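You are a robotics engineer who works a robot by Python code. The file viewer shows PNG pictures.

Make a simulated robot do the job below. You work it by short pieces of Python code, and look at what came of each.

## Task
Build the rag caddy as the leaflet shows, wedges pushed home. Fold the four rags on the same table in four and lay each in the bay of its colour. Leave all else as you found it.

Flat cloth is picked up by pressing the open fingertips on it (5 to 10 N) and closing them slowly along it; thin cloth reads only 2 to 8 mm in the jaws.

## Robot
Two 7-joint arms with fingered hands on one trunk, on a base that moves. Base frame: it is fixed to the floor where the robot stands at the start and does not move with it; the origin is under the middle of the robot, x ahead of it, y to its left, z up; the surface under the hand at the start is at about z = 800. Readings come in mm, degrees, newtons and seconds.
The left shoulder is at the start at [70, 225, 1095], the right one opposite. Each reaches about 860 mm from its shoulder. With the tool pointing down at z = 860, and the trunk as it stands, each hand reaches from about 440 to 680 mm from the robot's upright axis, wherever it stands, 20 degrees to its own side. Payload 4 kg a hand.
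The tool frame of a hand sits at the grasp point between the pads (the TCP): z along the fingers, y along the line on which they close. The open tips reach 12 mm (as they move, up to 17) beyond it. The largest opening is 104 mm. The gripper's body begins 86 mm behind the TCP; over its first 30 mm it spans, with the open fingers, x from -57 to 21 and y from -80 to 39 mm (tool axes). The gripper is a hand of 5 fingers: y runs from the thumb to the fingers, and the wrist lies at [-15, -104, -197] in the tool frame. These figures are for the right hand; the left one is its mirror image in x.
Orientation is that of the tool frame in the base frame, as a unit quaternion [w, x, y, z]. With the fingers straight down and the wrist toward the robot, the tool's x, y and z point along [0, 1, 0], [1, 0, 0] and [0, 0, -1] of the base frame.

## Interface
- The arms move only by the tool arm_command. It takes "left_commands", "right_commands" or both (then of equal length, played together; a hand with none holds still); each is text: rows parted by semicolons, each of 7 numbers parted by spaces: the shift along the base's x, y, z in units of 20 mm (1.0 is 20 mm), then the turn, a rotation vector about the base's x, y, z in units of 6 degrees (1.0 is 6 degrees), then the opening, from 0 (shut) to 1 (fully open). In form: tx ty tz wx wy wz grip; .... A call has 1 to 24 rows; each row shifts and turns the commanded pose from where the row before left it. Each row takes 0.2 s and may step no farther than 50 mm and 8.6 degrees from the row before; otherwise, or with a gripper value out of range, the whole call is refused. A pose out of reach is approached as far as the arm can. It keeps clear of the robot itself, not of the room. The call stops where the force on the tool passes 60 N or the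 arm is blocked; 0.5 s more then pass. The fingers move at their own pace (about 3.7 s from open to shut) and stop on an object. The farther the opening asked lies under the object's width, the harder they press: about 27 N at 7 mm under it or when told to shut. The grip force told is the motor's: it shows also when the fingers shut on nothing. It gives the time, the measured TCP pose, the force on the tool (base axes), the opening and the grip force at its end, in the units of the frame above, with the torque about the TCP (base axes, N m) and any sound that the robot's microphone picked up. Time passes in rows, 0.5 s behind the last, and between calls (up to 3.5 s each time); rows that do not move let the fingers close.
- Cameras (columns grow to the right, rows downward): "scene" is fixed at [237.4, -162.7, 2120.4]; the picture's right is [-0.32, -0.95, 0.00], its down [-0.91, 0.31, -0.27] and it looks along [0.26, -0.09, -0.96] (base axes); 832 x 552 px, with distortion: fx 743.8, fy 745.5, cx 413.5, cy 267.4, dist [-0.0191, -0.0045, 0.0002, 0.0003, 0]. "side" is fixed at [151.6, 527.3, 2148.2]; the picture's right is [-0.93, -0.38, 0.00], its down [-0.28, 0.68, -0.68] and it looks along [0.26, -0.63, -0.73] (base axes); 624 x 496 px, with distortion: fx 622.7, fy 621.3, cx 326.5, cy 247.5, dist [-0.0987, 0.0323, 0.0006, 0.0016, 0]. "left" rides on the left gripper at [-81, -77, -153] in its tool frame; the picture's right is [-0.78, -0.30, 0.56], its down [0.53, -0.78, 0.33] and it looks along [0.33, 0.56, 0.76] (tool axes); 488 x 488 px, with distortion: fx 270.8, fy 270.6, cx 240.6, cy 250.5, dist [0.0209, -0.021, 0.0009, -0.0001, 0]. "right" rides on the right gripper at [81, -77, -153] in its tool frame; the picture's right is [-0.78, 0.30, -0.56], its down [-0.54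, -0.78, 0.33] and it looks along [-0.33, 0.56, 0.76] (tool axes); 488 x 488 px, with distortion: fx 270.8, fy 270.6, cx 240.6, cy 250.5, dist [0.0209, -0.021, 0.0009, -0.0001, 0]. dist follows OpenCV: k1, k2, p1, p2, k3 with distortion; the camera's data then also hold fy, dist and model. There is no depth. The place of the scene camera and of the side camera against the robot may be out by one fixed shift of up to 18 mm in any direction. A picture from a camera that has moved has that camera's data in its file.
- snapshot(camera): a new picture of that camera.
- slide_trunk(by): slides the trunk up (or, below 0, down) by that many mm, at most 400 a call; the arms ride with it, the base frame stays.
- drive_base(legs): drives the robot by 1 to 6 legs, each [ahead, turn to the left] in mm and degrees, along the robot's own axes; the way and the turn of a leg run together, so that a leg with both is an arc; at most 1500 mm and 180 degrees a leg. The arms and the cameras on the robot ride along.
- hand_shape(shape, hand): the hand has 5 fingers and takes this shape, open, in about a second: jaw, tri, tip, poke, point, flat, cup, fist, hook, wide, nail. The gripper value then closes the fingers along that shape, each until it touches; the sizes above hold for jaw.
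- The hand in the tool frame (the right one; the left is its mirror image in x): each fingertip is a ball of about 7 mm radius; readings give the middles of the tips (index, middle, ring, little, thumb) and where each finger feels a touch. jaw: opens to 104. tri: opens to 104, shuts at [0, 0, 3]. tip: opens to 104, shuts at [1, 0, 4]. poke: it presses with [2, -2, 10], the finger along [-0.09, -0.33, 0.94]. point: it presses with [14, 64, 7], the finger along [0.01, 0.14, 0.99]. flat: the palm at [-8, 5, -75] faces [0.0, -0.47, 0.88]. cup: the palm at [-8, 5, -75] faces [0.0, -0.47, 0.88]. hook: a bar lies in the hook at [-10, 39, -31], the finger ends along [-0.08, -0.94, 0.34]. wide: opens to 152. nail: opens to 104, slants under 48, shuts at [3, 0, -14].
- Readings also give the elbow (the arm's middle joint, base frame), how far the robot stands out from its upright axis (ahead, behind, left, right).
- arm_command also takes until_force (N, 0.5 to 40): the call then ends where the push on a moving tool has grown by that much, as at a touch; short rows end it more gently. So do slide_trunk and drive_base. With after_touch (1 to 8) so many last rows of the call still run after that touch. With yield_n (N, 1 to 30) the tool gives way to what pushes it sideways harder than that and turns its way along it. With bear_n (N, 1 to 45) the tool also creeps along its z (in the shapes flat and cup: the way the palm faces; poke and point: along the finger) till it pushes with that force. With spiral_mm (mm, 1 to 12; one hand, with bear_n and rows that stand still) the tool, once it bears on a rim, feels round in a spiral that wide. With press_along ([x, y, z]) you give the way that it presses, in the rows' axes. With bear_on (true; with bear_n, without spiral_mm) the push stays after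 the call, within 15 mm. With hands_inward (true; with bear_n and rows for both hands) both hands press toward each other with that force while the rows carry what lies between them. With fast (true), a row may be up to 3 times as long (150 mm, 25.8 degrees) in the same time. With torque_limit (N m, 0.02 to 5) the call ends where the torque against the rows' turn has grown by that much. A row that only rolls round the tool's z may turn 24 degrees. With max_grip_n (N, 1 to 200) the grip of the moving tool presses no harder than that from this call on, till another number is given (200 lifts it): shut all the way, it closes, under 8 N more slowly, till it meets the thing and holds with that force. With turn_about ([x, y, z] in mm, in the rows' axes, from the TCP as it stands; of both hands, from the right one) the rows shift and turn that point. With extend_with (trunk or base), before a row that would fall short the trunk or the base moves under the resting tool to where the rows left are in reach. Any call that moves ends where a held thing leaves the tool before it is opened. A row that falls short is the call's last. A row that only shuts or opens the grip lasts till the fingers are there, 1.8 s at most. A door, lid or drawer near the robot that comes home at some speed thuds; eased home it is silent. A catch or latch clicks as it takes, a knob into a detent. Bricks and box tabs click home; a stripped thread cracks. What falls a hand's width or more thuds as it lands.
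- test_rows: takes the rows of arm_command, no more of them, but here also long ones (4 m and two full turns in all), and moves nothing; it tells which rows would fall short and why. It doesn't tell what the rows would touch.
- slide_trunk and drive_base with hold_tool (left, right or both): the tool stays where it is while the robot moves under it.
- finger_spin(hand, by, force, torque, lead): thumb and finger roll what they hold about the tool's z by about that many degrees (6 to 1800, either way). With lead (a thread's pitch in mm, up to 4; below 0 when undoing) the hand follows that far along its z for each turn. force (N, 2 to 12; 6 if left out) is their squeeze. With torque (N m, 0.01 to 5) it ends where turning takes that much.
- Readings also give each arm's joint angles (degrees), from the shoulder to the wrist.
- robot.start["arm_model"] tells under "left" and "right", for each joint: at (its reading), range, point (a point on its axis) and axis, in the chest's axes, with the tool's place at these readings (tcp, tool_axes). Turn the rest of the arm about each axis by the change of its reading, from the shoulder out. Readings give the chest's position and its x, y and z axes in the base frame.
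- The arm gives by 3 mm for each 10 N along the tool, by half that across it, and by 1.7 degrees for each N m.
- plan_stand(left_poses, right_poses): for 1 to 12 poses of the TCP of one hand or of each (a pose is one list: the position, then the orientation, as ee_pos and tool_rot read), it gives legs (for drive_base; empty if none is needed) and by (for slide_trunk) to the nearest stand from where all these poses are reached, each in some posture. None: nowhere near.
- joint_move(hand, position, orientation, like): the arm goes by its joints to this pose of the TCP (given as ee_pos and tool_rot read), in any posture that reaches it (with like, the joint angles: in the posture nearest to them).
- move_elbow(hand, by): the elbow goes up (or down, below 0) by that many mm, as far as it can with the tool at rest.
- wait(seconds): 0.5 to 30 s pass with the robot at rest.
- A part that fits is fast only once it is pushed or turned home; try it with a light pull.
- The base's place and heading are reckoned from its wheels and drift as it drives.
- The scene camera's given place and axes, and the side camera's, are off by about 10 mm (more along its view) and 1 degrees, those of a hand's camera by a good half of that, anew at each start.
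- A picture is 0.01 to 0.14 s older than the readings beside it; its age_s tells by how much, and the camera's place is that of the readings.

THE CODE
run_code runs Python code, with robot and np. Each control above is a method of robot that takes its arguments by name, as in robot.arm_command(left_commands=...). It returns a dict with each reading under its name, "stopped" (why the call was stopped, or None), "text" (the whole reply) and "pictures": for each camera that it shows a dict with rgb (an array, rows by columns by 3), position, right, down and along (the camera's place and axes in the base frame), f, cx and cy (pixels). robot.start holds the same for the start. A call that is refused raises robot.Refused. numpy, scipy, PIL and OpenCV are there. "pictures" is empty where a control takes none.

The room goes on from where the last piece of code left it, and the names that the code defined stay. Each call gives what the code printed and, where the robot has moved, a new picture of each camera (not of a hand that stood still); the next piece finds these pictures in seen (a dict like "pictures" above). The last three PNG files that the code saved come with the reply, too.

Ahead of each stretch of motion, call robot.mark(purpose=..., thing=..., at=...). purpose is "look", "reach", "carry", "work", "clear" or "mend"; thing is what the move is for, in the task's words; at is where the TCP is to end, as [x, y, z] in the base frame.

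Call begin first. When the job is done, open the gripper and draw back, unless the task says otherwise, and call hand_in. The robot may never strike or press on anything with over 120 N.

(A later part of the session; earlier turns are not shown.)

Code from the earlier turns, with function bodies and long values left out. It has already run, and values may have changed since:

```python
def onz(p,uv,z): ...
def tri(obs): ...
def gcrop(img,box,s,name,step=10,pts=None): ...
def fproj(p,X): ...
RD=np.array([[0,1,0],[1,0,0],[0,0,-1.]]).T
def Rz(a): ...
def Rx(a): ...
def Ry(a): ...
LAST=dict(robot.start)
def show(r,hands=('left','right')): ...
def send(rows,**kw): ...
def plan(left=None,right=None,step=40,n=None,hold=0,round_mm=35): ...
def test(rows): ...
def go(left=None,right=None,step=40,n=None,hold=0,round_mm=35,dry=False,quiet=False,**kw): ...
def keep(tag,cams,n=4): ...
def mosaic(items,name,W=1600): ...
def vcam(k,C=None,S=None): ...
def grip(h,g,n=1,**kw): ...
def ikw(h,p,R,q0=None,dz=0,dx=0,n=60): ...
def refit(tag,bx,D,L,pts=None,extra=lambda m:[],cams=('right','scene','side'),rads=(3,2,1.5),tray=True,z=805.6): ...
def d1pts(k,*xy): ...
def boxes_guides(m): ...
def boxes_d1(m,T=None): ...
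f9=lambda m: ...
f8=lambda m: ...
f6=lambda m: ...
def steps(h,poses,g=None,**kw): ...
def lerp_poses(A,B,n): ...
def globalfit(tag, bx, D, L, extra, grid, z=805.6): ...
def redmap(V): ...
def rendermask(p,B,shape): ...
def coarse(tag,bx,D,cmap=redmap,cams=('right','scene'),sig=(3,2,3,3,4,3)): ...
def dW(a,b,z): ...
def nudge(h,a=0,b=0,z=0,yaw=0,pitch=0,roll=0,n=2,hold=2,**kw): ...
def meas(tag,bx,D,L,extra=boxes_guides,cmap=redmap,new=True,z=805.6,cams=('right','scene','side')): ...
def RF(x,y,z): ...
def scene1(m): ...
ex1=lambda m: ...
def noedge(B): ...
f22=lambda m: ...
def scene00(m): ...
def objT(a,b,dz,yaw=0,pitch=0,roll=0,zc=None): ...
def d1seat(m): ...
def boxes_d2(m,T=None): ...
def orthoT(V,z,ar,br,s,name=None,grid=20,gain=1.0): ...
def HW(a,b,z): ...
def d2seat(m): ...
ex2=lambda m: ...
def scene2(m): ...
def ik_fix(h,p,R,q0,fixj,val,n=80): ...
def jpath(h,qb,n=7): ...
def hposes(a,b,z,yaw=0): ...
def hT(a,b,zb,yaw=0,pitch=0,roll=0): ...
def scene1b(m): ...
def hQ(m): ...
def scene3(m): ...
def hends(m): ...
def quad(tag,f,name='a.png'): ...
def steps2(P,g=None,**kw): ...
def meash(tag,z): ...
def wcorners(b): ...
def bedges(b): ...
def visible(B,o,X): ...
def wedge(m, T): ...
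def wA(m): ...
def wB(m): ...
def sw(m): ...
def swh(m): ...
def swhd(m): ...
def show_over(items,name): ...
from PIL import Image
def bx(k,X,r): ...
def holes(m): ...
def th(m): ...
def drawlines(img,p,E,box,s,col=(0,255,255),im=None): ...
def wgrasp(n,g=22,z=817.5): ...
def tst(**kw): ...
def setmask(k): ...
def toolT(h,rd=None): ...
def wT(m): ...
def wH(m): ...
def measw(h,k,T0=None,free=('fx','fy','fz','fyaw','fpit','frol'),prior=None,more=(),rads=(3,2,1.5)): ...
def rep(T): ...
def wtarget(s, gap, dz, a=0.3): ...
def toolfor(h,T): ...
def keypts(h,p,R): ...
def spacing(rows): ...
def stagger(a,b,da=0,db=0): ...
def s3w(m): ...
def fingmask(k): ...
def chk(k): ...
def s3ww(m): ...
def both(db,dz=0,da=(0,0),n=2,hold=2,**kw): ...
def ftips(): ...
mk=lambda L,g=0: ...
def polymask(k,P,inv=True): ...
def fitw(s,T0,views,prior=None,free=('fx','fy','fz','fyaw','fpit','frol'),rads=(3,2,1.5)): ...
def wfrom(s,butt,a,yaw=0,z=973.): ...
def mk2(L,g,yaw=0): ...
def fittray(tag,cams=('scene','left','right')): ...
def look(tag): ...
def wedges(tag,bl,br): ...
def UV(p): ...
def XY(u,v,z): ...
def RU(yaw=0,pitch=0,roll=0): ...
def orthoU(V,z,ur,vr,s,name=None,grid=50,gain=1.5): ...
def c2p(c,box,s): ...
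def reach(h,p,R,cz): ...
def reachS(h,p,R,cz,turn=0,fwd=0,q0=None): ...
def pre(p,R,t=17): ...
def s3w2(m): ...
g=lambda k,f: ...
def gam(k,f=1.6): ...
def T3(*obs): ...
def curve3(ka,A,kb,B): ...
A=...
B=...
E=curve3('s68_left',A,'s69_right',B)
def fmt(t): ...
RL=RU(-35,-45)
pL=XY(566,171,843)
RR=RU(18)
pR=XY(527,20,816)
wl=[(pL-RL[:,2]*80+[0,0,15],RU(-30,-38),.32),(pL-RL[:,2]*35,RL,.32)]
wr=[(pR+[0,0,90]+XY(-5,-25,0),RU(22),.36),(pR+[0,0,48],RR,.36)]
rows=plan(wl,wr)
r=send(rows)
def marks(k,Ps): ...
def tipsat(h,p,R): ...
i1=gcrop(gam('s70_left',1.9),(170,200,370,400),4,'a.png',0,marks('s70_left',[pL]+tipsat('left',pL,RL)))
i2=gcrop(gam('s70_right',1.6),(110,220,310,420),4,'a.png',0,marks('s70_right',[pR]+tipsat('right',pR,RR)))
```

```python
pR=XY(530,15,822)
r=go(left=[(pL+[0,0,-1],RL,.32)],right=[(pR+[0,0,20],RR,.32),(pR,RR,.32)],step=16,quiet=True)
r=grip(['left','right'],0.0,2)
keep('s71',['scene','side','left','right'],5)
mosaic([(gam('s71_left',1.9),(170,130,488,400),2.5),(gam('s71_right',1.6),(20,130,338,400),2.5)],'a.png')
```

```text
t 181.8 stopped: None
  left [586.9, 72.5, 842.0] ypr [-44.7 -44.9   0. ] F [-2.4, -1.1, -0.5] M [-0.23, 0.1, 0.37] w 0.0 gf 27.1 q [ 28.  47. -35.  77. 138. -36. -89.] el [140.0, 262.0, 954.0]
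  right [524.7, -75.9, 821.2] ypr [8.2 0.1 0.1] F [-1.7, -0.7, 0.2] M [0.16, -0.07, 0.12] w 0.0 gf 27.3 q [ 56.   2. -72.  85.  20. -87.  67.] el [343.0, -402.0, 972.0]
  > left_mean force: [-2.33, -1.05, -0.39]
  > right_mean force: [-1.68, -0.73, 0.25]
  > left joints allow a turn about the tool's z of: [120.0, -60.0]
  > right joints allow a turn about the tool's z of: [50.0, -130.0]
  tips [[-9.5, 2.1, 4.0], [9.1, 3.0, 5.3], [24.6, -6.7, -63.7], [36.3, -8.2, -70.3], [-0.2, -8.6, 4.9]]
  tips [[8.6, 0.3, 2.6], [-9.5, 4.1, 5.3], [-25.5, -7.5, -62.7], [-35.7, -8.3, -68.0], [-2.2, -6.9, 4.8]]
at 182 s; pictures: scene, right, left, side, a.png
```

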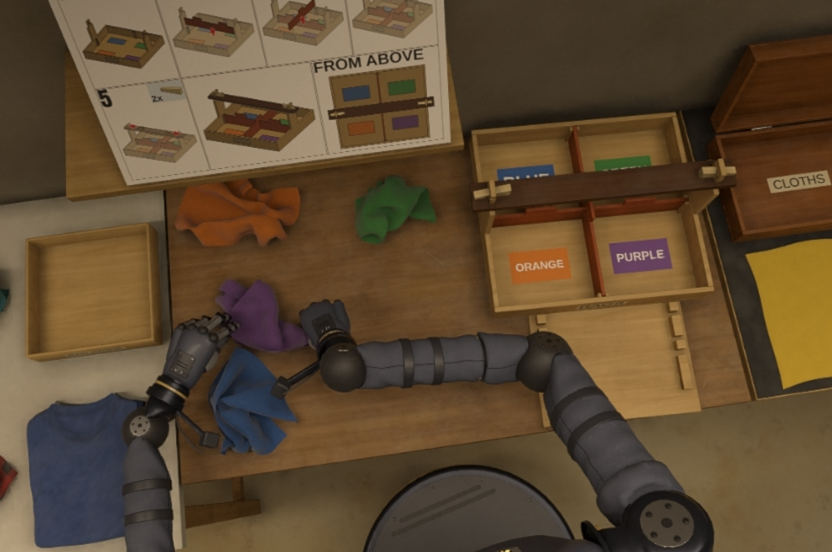

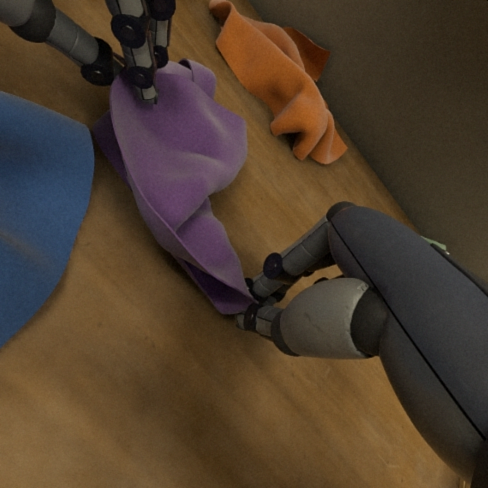

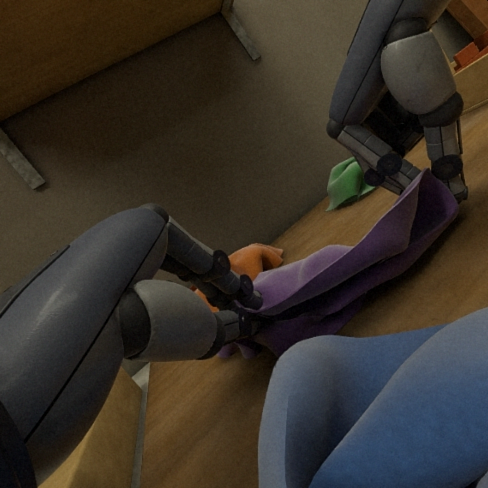

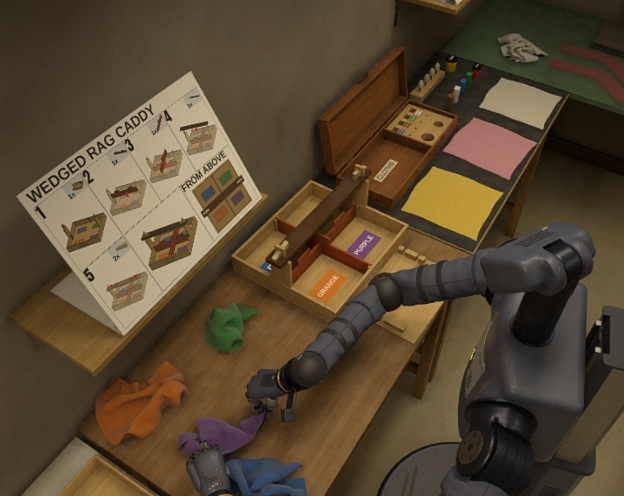

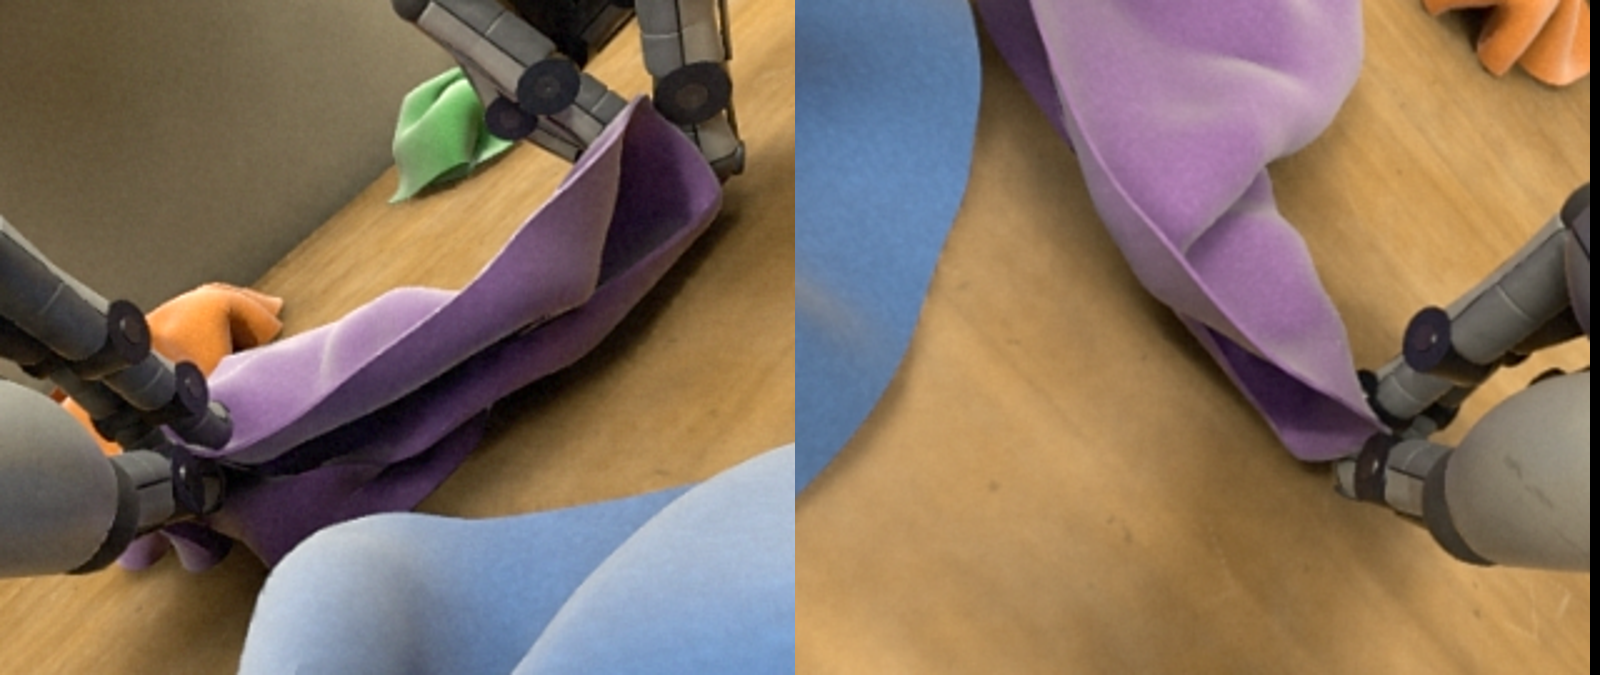

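```python
F0=np.array([-21.0,-209.5,0]);FY=4.3
def FP(x,y,z): return F0+Rz(FY)@np.array([x,y,z],float)
def PF(p): return np.round(Rz(-FY)@(np.array(p,float)-F0),1)
def FR(yaw=0,pitch=0,roll=0): return Rz(FY+yaw)@Ry(pitch)@Rx(roll)@RD
def HR(h,toe=8,pitch=0,roll=15): return FR(-toe,pitch,-roll) if h=='left' else FR(toe,pitch,roll)
wl=[(XY(570,150,960),RU(-18,-25,-8)),(FP(590,105,1085),HR('left'))]
wr=[(XY(555,-40,950),RU(20,0,8)),(FP(590,-92,1085),HR('right'))]
rows=plan(wl,wr,hold=1);print(len(rows['left']),spacing(rows));t=fmt(test(rows));print(t)
def views(tag,n=4):
    keep(tag,['scene','side','left','right'],n)
if 'every row' in t:
    robot.mark(purpose='work',thing='purple rag',at=list(np.round(FP(590,-92,1085))))
    r=send(rows);show(r);views('s72')
    X=FP(590,0,960)
    mosaic([(gam('s72_scene'),bx('s72_scene',X,110),3.6),(gam('s72_side'),bx('s72_side',X,80),5)],'a.png')
```

```text
11 [156, 154, 152, 151, 147, 144, 141, 141, 141, 141, 141]
every row is in reach
t 184.4 stopped: None
  left [559.9, -61.5, 1086.3] ypr [ -3.7  -0.2 -15. ] F [-0.1, -6.0, -0.6] M [0.19, 0.05, 0.07] w 0.0 gf 26.8 q [101.  42. -84. 100.  79. -68.  58.] el [268.0, 246.0, 1204.0]
  right [574.5, -256.8, 1085.5] ypr [12.5  0.2 14.9] F [-3.1, 0.6, -2.0] M [0.5, -0.24, -0.19] w 0.0 gf 26.9 q [ 72.  27. -40.  99.  56. -96.  48.] el [365.0, -545.0, 1070.0]
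  > left joints allow a turn about the tool's z of: [130.0, -130.0]
  > right joints allow a turn about the tool's z of: [130.0, -130.0]
at 185 s; pictures: scene, right, left, side, a.png
```

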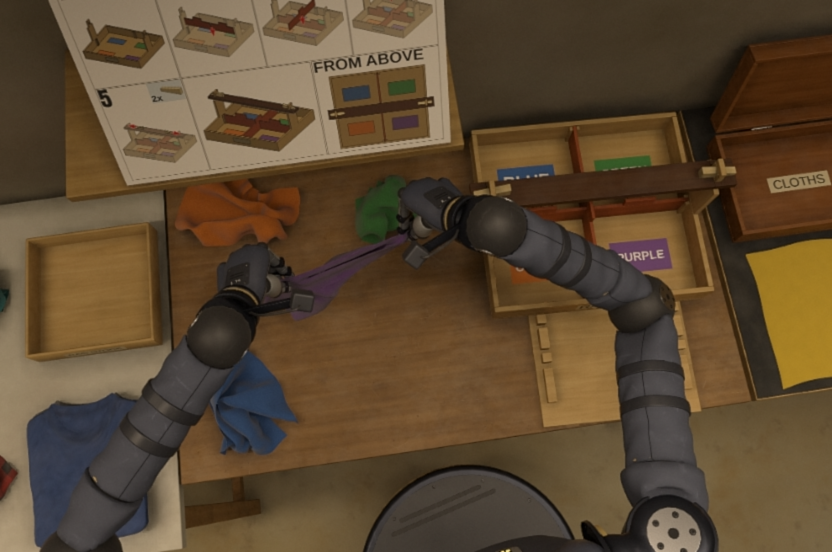

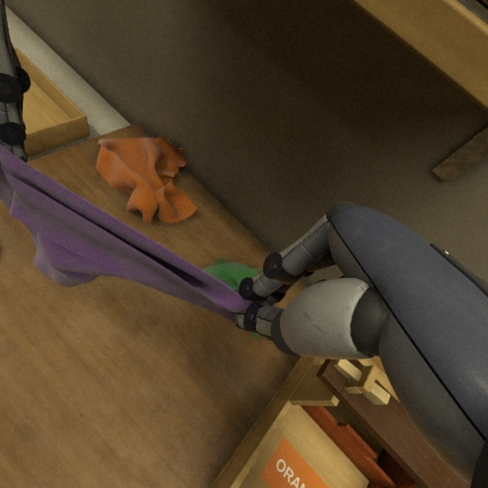

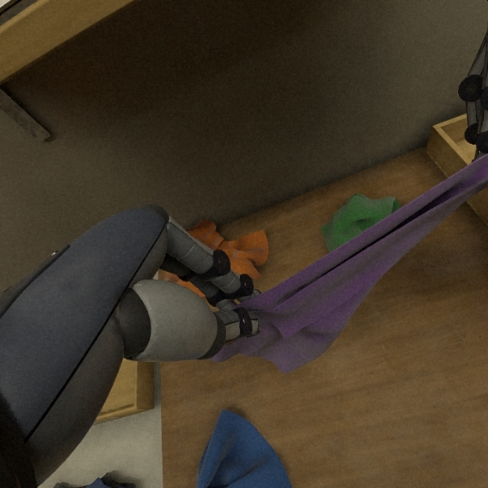

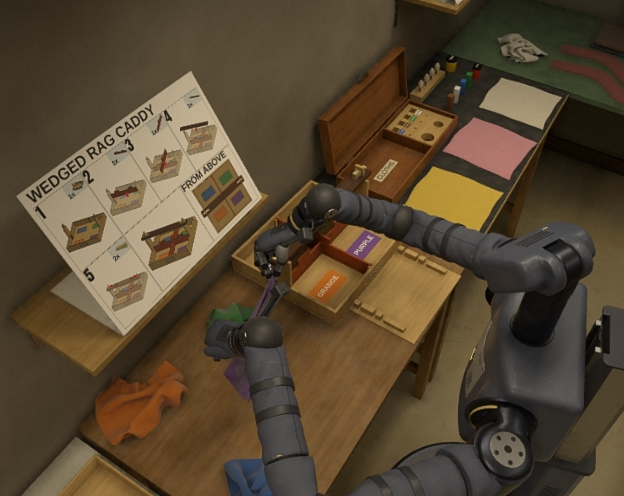

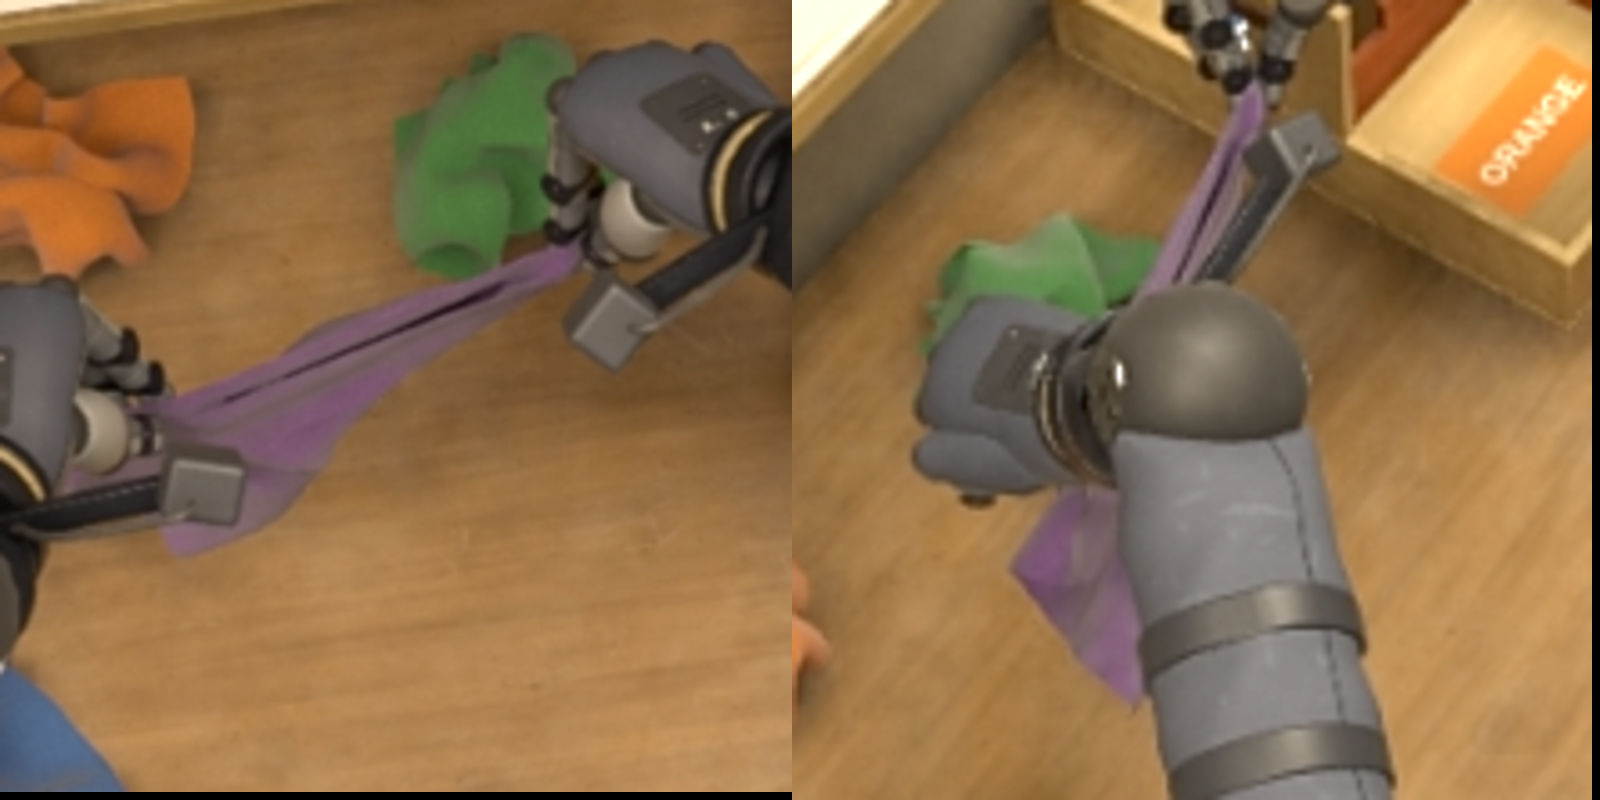

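```python
views('s72',12)
gcrop(gam('s72_left',2.4),(200,130,488,390),5,'a.png',20)
gcrop(gam('s72_right',2.2),(0,120,290,350),5,'b.png',20)
gcrop(gam('s72_side',2.0),(205,265,295,410),8,'c.png',10)
```

```text
at 185 s; pictures: a.png, b.png, c.png
```

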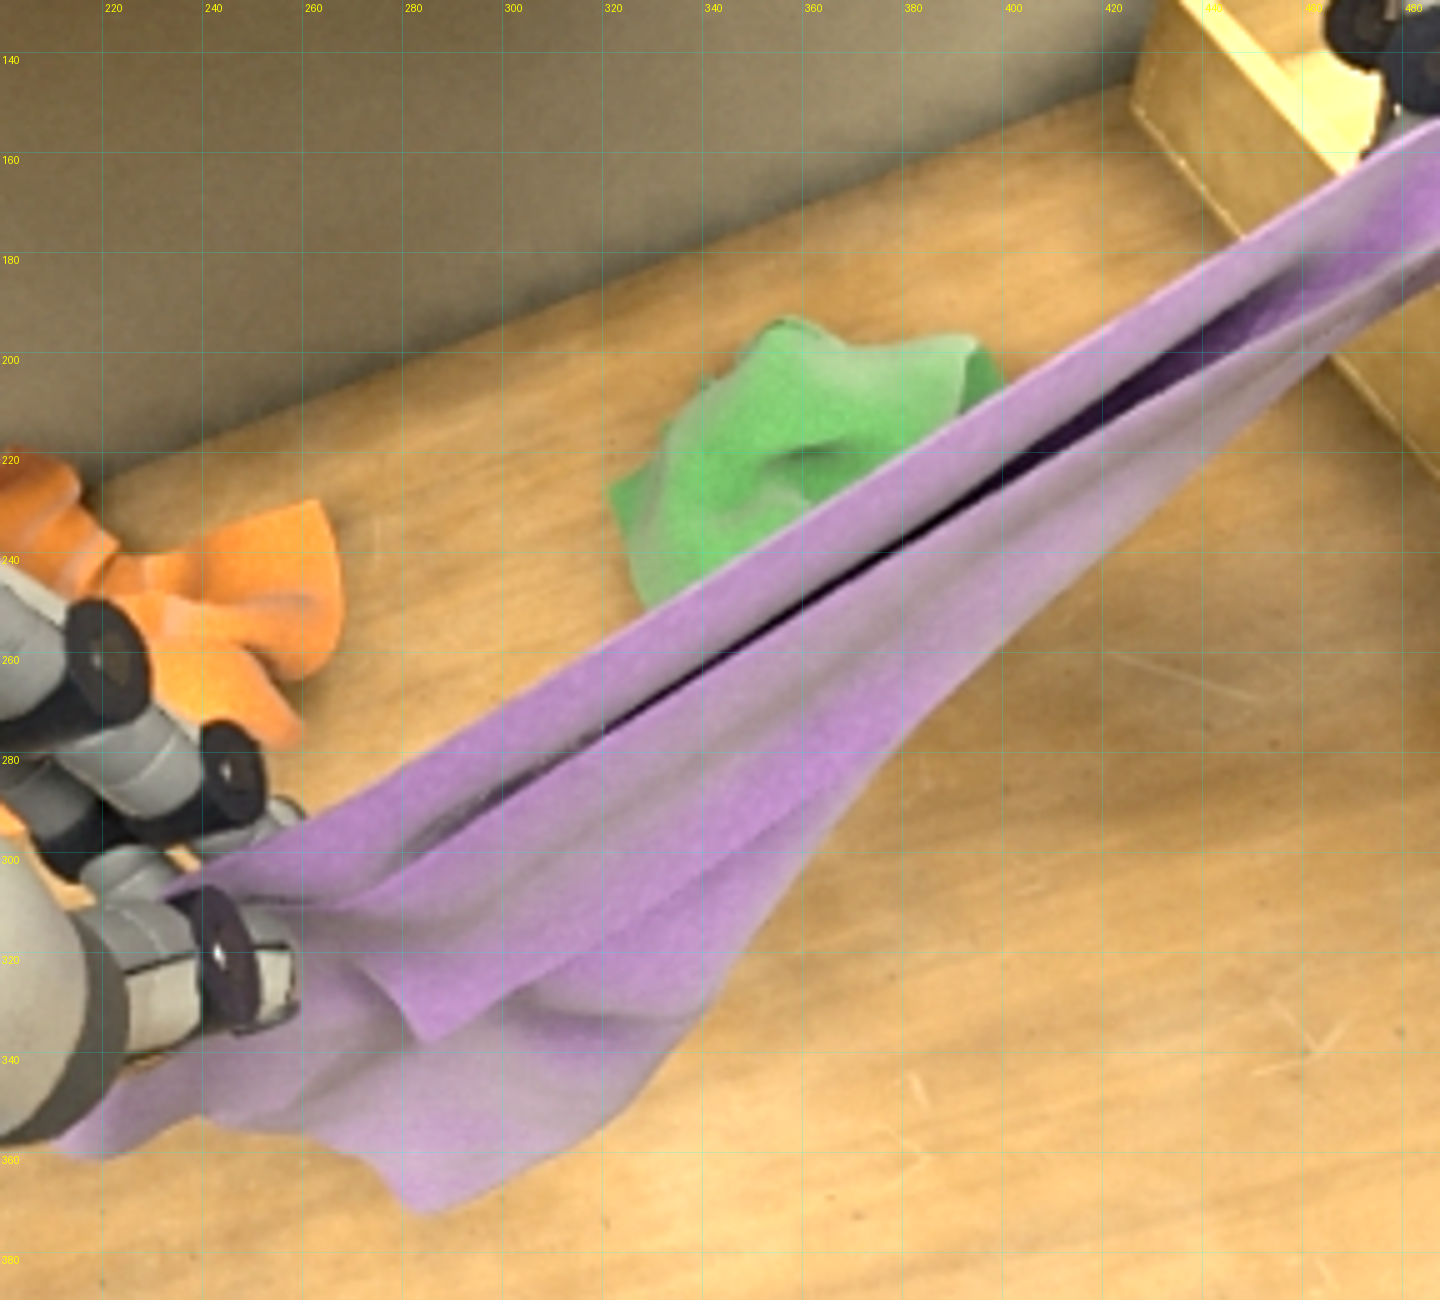

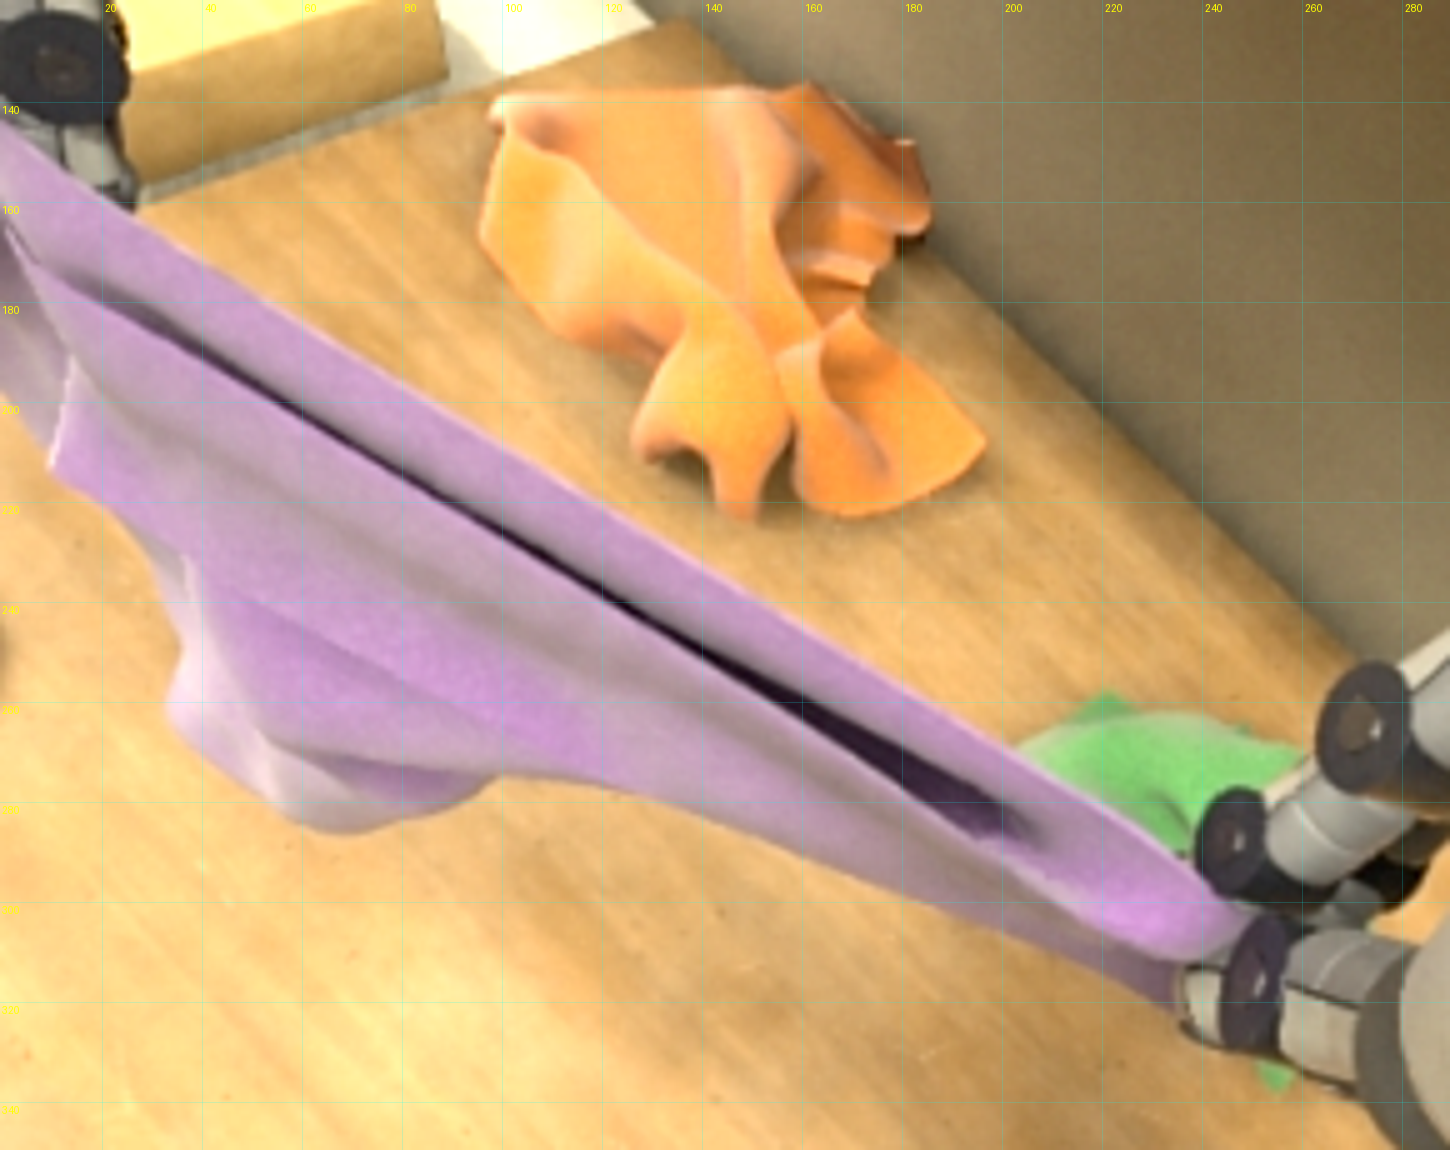

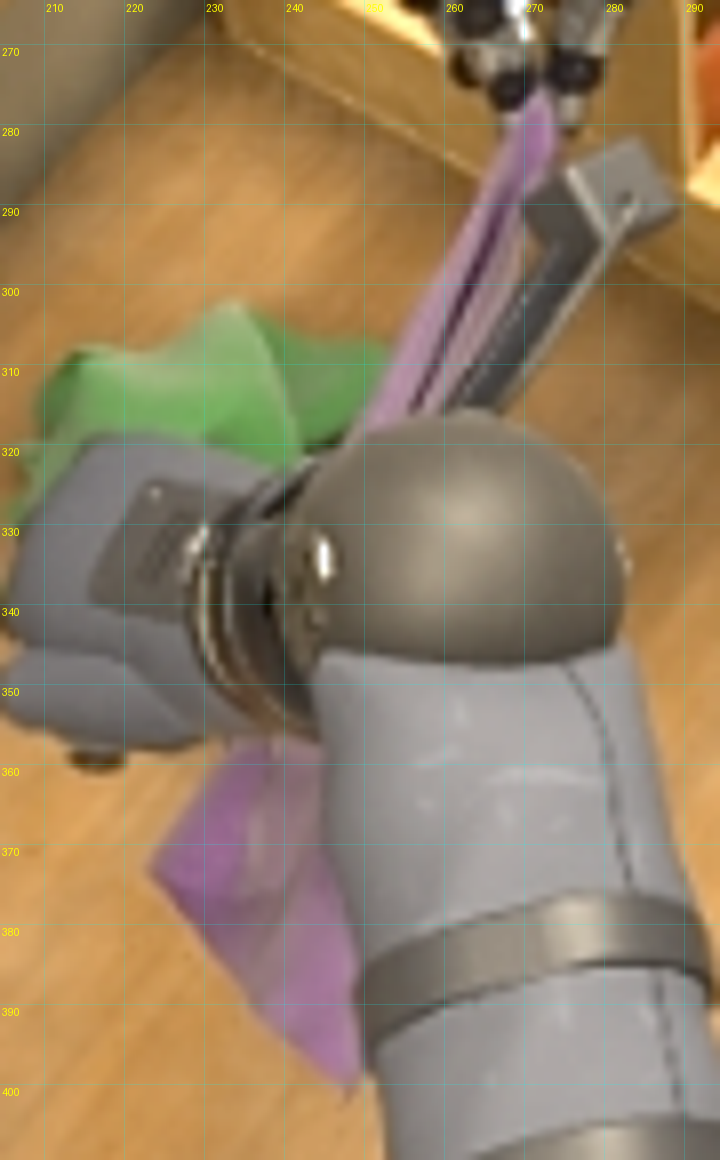

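```python
Q=[FP(590,120,1090),FP(590,-130,1090),FP(590,-130,840),FP(590,120,840)]
E=[(Q[i],Q[(i+1)%4]) for i in range(4)]
ims=[drawlines(gam('s72_left',2.2),vcam('s72_left'),E,(160,130,488,400),2.4),drawlines(gam('s72_right',2),vcam('s72_right'),E,(0,130,328,400),2.4),
drawlines(gam('s72_scene'),vcam('s72_scene'),E,(240,190,450,350),3.75),drawlines(gam('s72_side'),vcam('s72_side'),E,(180,260,330,420),3.75)]
o=Image.new('RGB',(1600,1250));o.paste(ims[0],(0,0));o.paste(ims[1],(800,0));o.paste(ims[2],(0,650));o.paste(ims[3],(800,650));o.save('a.png')
def T3F(*obs):
    X,e=tri([(vcam(k),np.array(uv,float)) for k,uv in obs]);return PF(X),e
print(T3F(('s72_left',(285,338)),('s72_right',(9,213))))
print(T3F(('s72_left',(284,373)),('s72_side',(248,402))),T3F(('s72_left',(284,373)),('s72_right',(33,261))))
print(T3F(('s72_left',(213,360)),('s72_side',(223.5,372.5))))
```

```text
(array([ 570.4,   88.6, 1046.1]), [0.4, 0.4])
(array([577.3, 121.5, 894.4]), [0.3, 0.3]) (array([575.6, 118.6, 916.1]), [1.8, 1.8])
(array([ 596.3,  148.2, 1043.4]), [10.7, 10.7])
at 185 s; pictures: a.png
```

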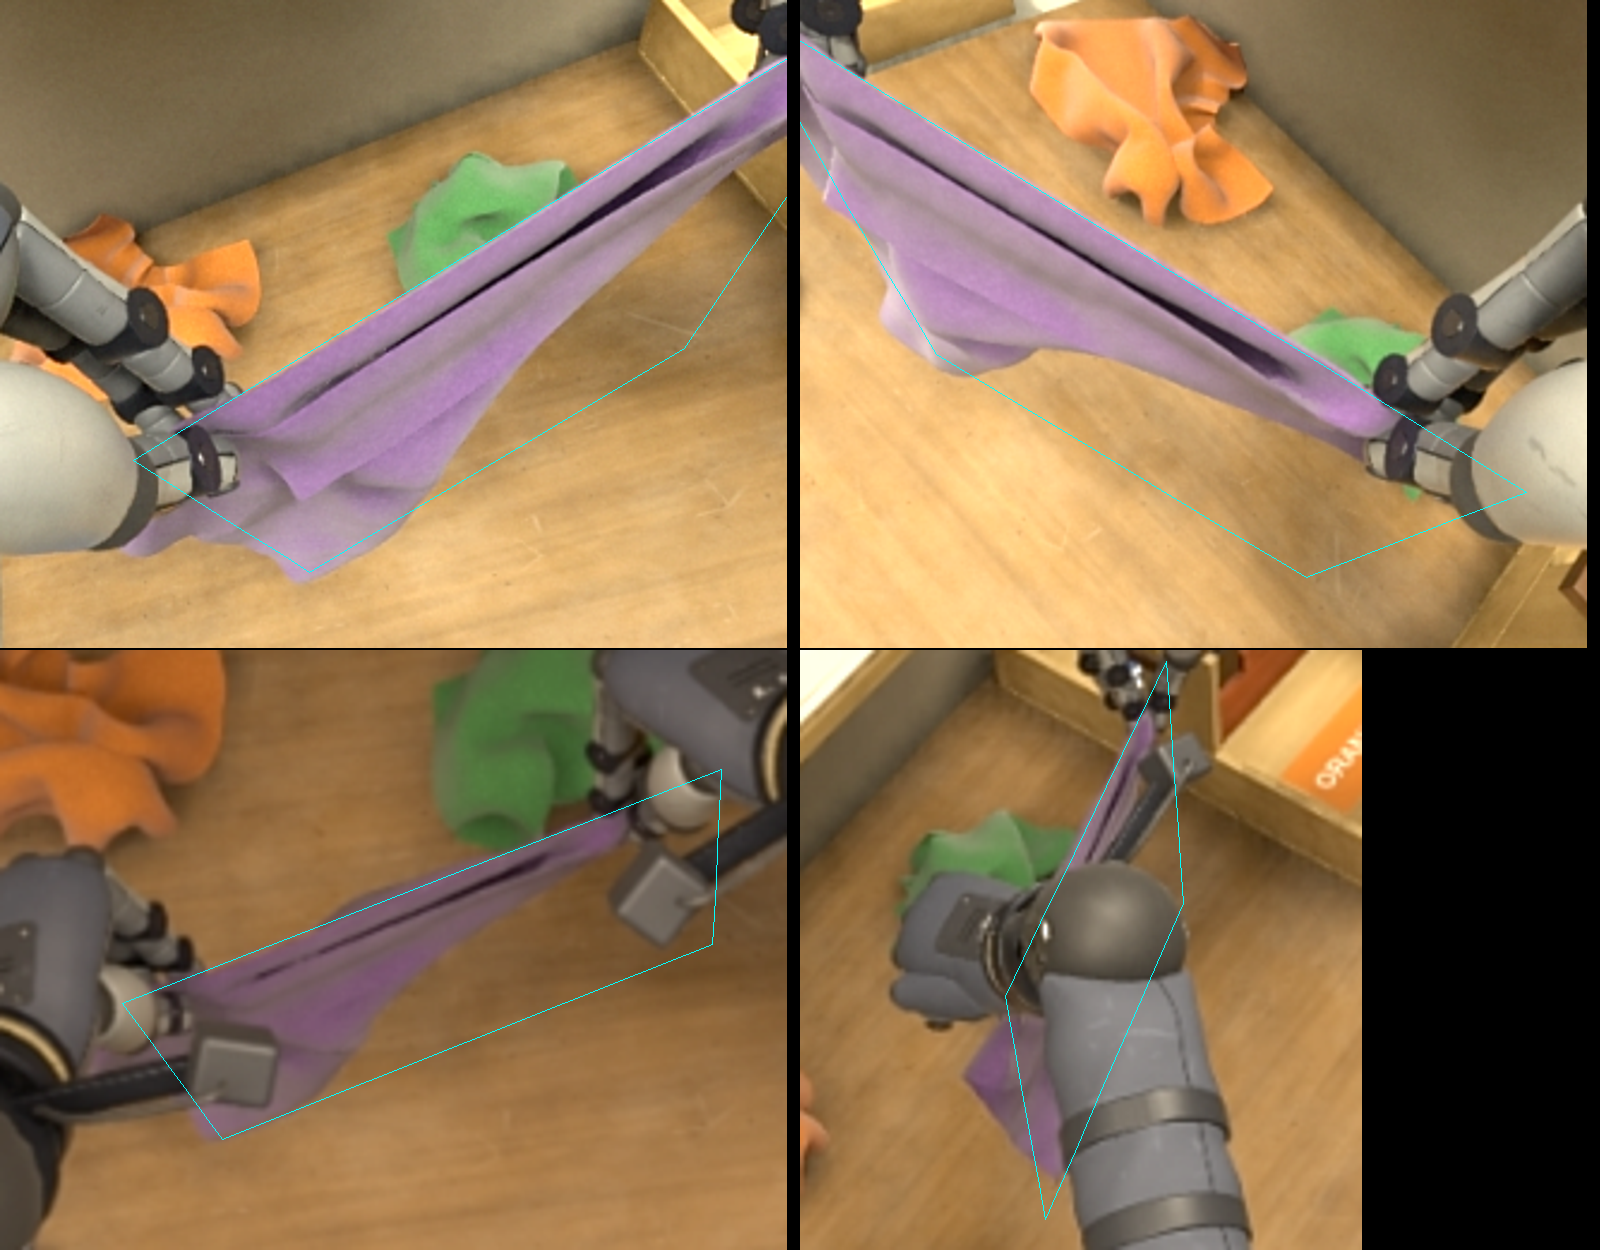

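```python
robot.mark(purpose='mend',thing='purple rag',at=list(np.round(FP(530,15,985))))
wl=[(FP(560,85,1035),HR('left',8,0,38)),(FP(530,15,985),HR('left',8,0,60))]
wr=[(FP(555,-80,1125),HR('right',8,0,8)),(FP(530,-60,1160),HR('right',8,0,0))]
rows=plan(wl,wr,step=30);print(len(rows['left']),spacing(rows));t=fmt(test(rows));print(t)
if 'every row' in t:
    r=send(rows);views('s73',3)
    r=grip('left',0.35,2);show(r,['right']);views('s74',6)
    X=FP(530,-30,980)
    mosaic([(gam('s73_left',2),(120,60,488,428),2.1),(gam('s74_left',2),(120,60,488,428),2.1),(gam('s74_side'),bx('s74_side',X,80),4.8),(gam('s74_right',2),(100,200,340,440),3.2)],'a.png')
```

```text
10 [143, 149, 157, 167, 177, 180, 178, 180, 186, 189]
every row is in reach
t 189.4 stopped: None
  left [505.5, -153.6, 984.0] ypr [ -3.9  -0.3 -60.1] F [-3.2, -2.1, -1.0] M [-0.13, 0.01, 0.71] w 38.2 gf 0.0 q [ 69.  51. -80. 112.  68. -23.  79.] el [224.0, 278.0, 1075.0]
  > left_mean force: [-3.34, -2.49, -0.03]
  > right_mean force: [-0.46, -1.77, -2.67]
  > left joints allow a turn about the tool's z of: [10.0, -170.0]
  tips [[-8.7, 25.0, 3.5], [9.5, 26.0, 4.8], [25.1, -7.0, -54.2], [36.0, -7.4, -62.5], [0.0, -27.9, 3.5]]
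t 189.4 stopped: None
  right [512.1, -229.9, 1159.9] ypr [12.1 -0.2 -0.1] F [-0.2, -1.8, -1.9] M [0.36, -0.07, 0.02] w 0.0 gf 27.1 q [  95.   24.  -58.  102.   66. -107.   59.] el [380.0, -526.0, 1189.0]
  > left_mean force: [-3.34, -2.49, -0.03]
  > right_mean force: [-0.46, -1.77, -2.67]
  > left joints allow a turn about the tool's z of: [10.0, -170.0]
at 190 s; pictures: scene, right, left, side, a.png
```

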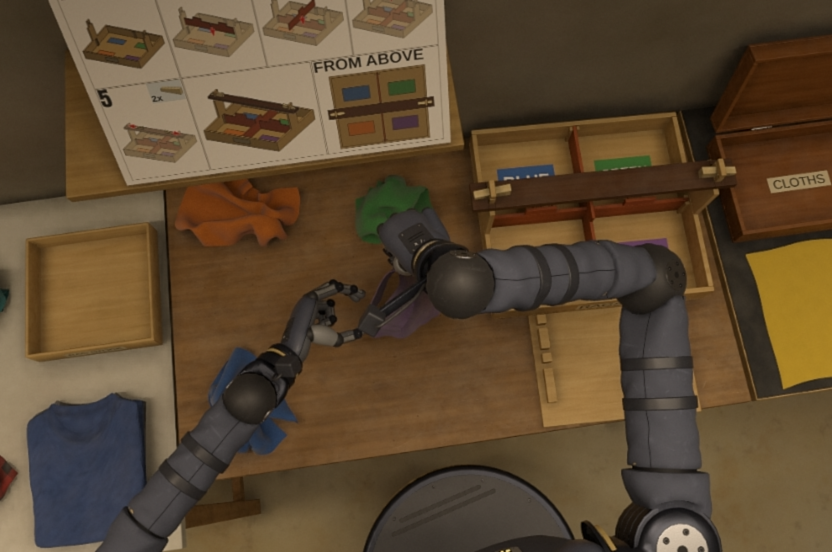

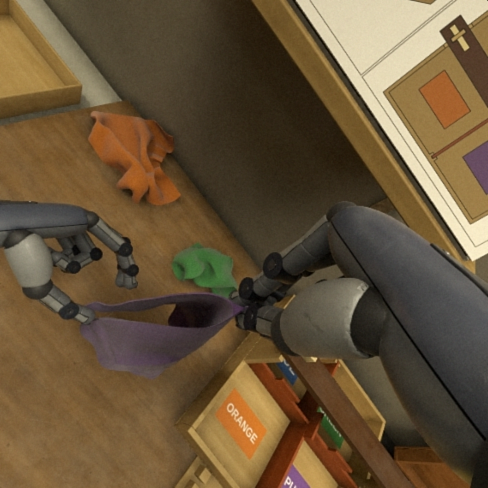

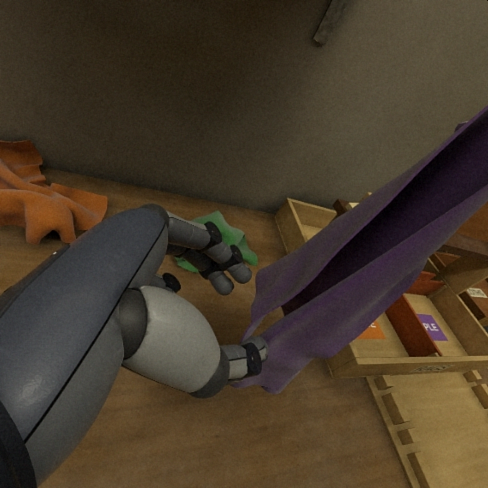

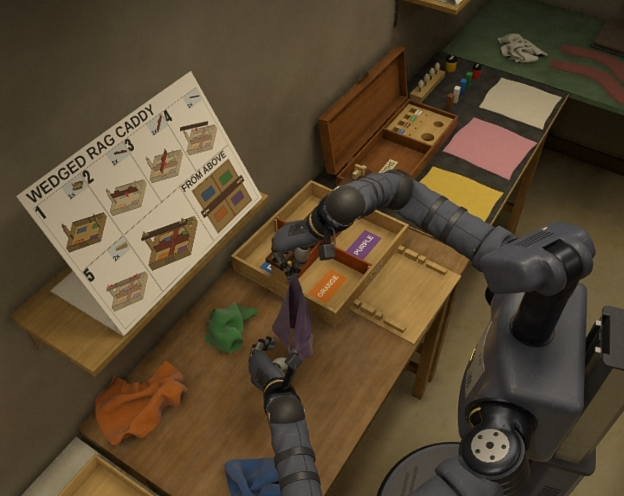

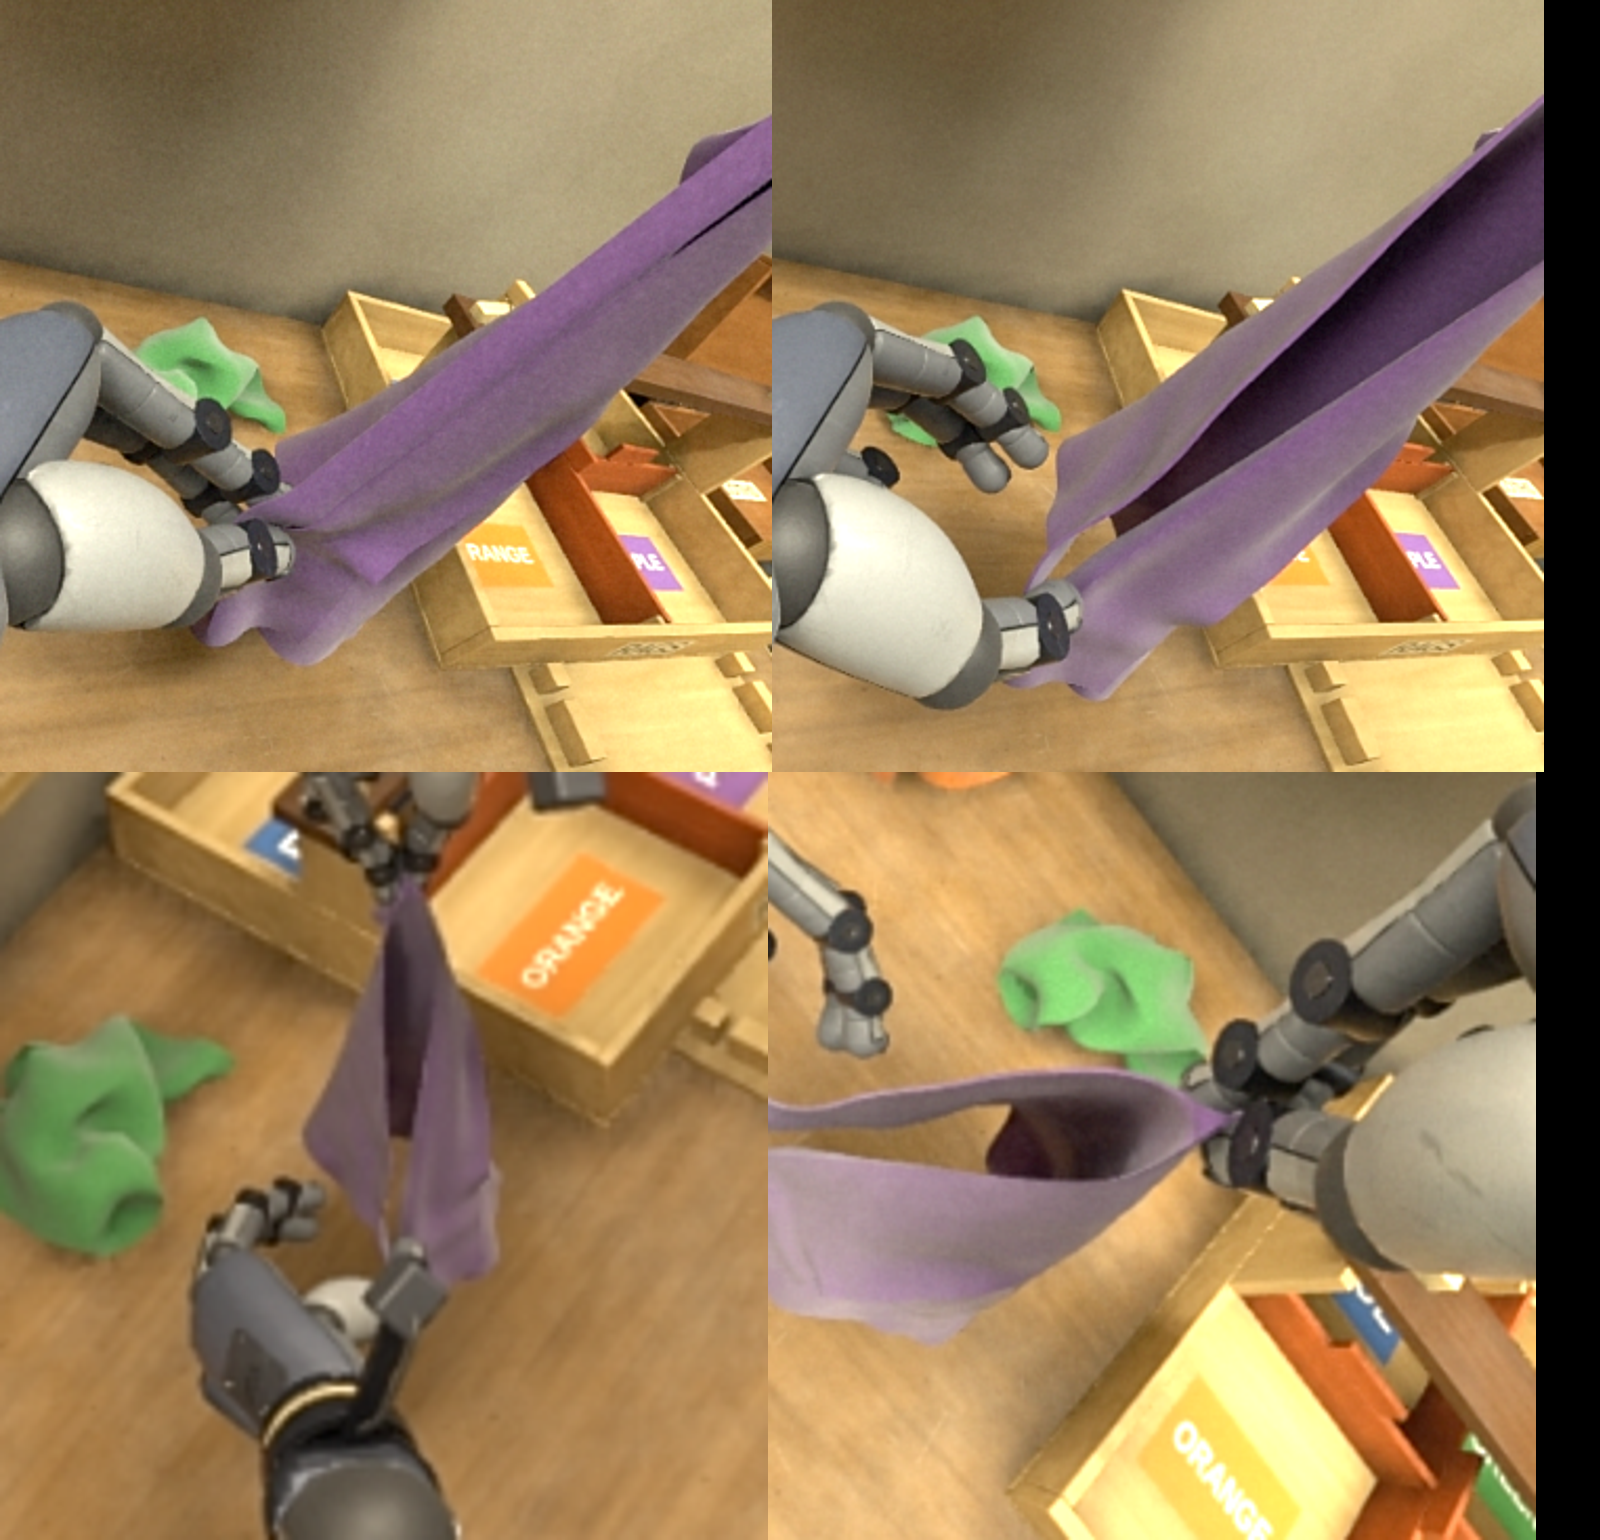

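```python
views('s75',12)
gcrop(gam('s75_left',2.4),(200,180,420,420),5,'a.png',10)
gcrop(gam('s75_right',2.2),(50,260,260,400),6,'b.png',10)
i1=gcrop(gam('s75_side',2.0),(255,265,325,375),10,'c.png',10);i2=gcrop(gam('s75_scene',2.0),(345,250,455,350),8,'c.png',10)
o=Image.new('RGB',(1600,1100));o.paste(i1,(0,0));o.paste(i2,(710,0));o.save('c.png')
```

```text
at 190 s; pictures: a.png, b.png, c.png
```

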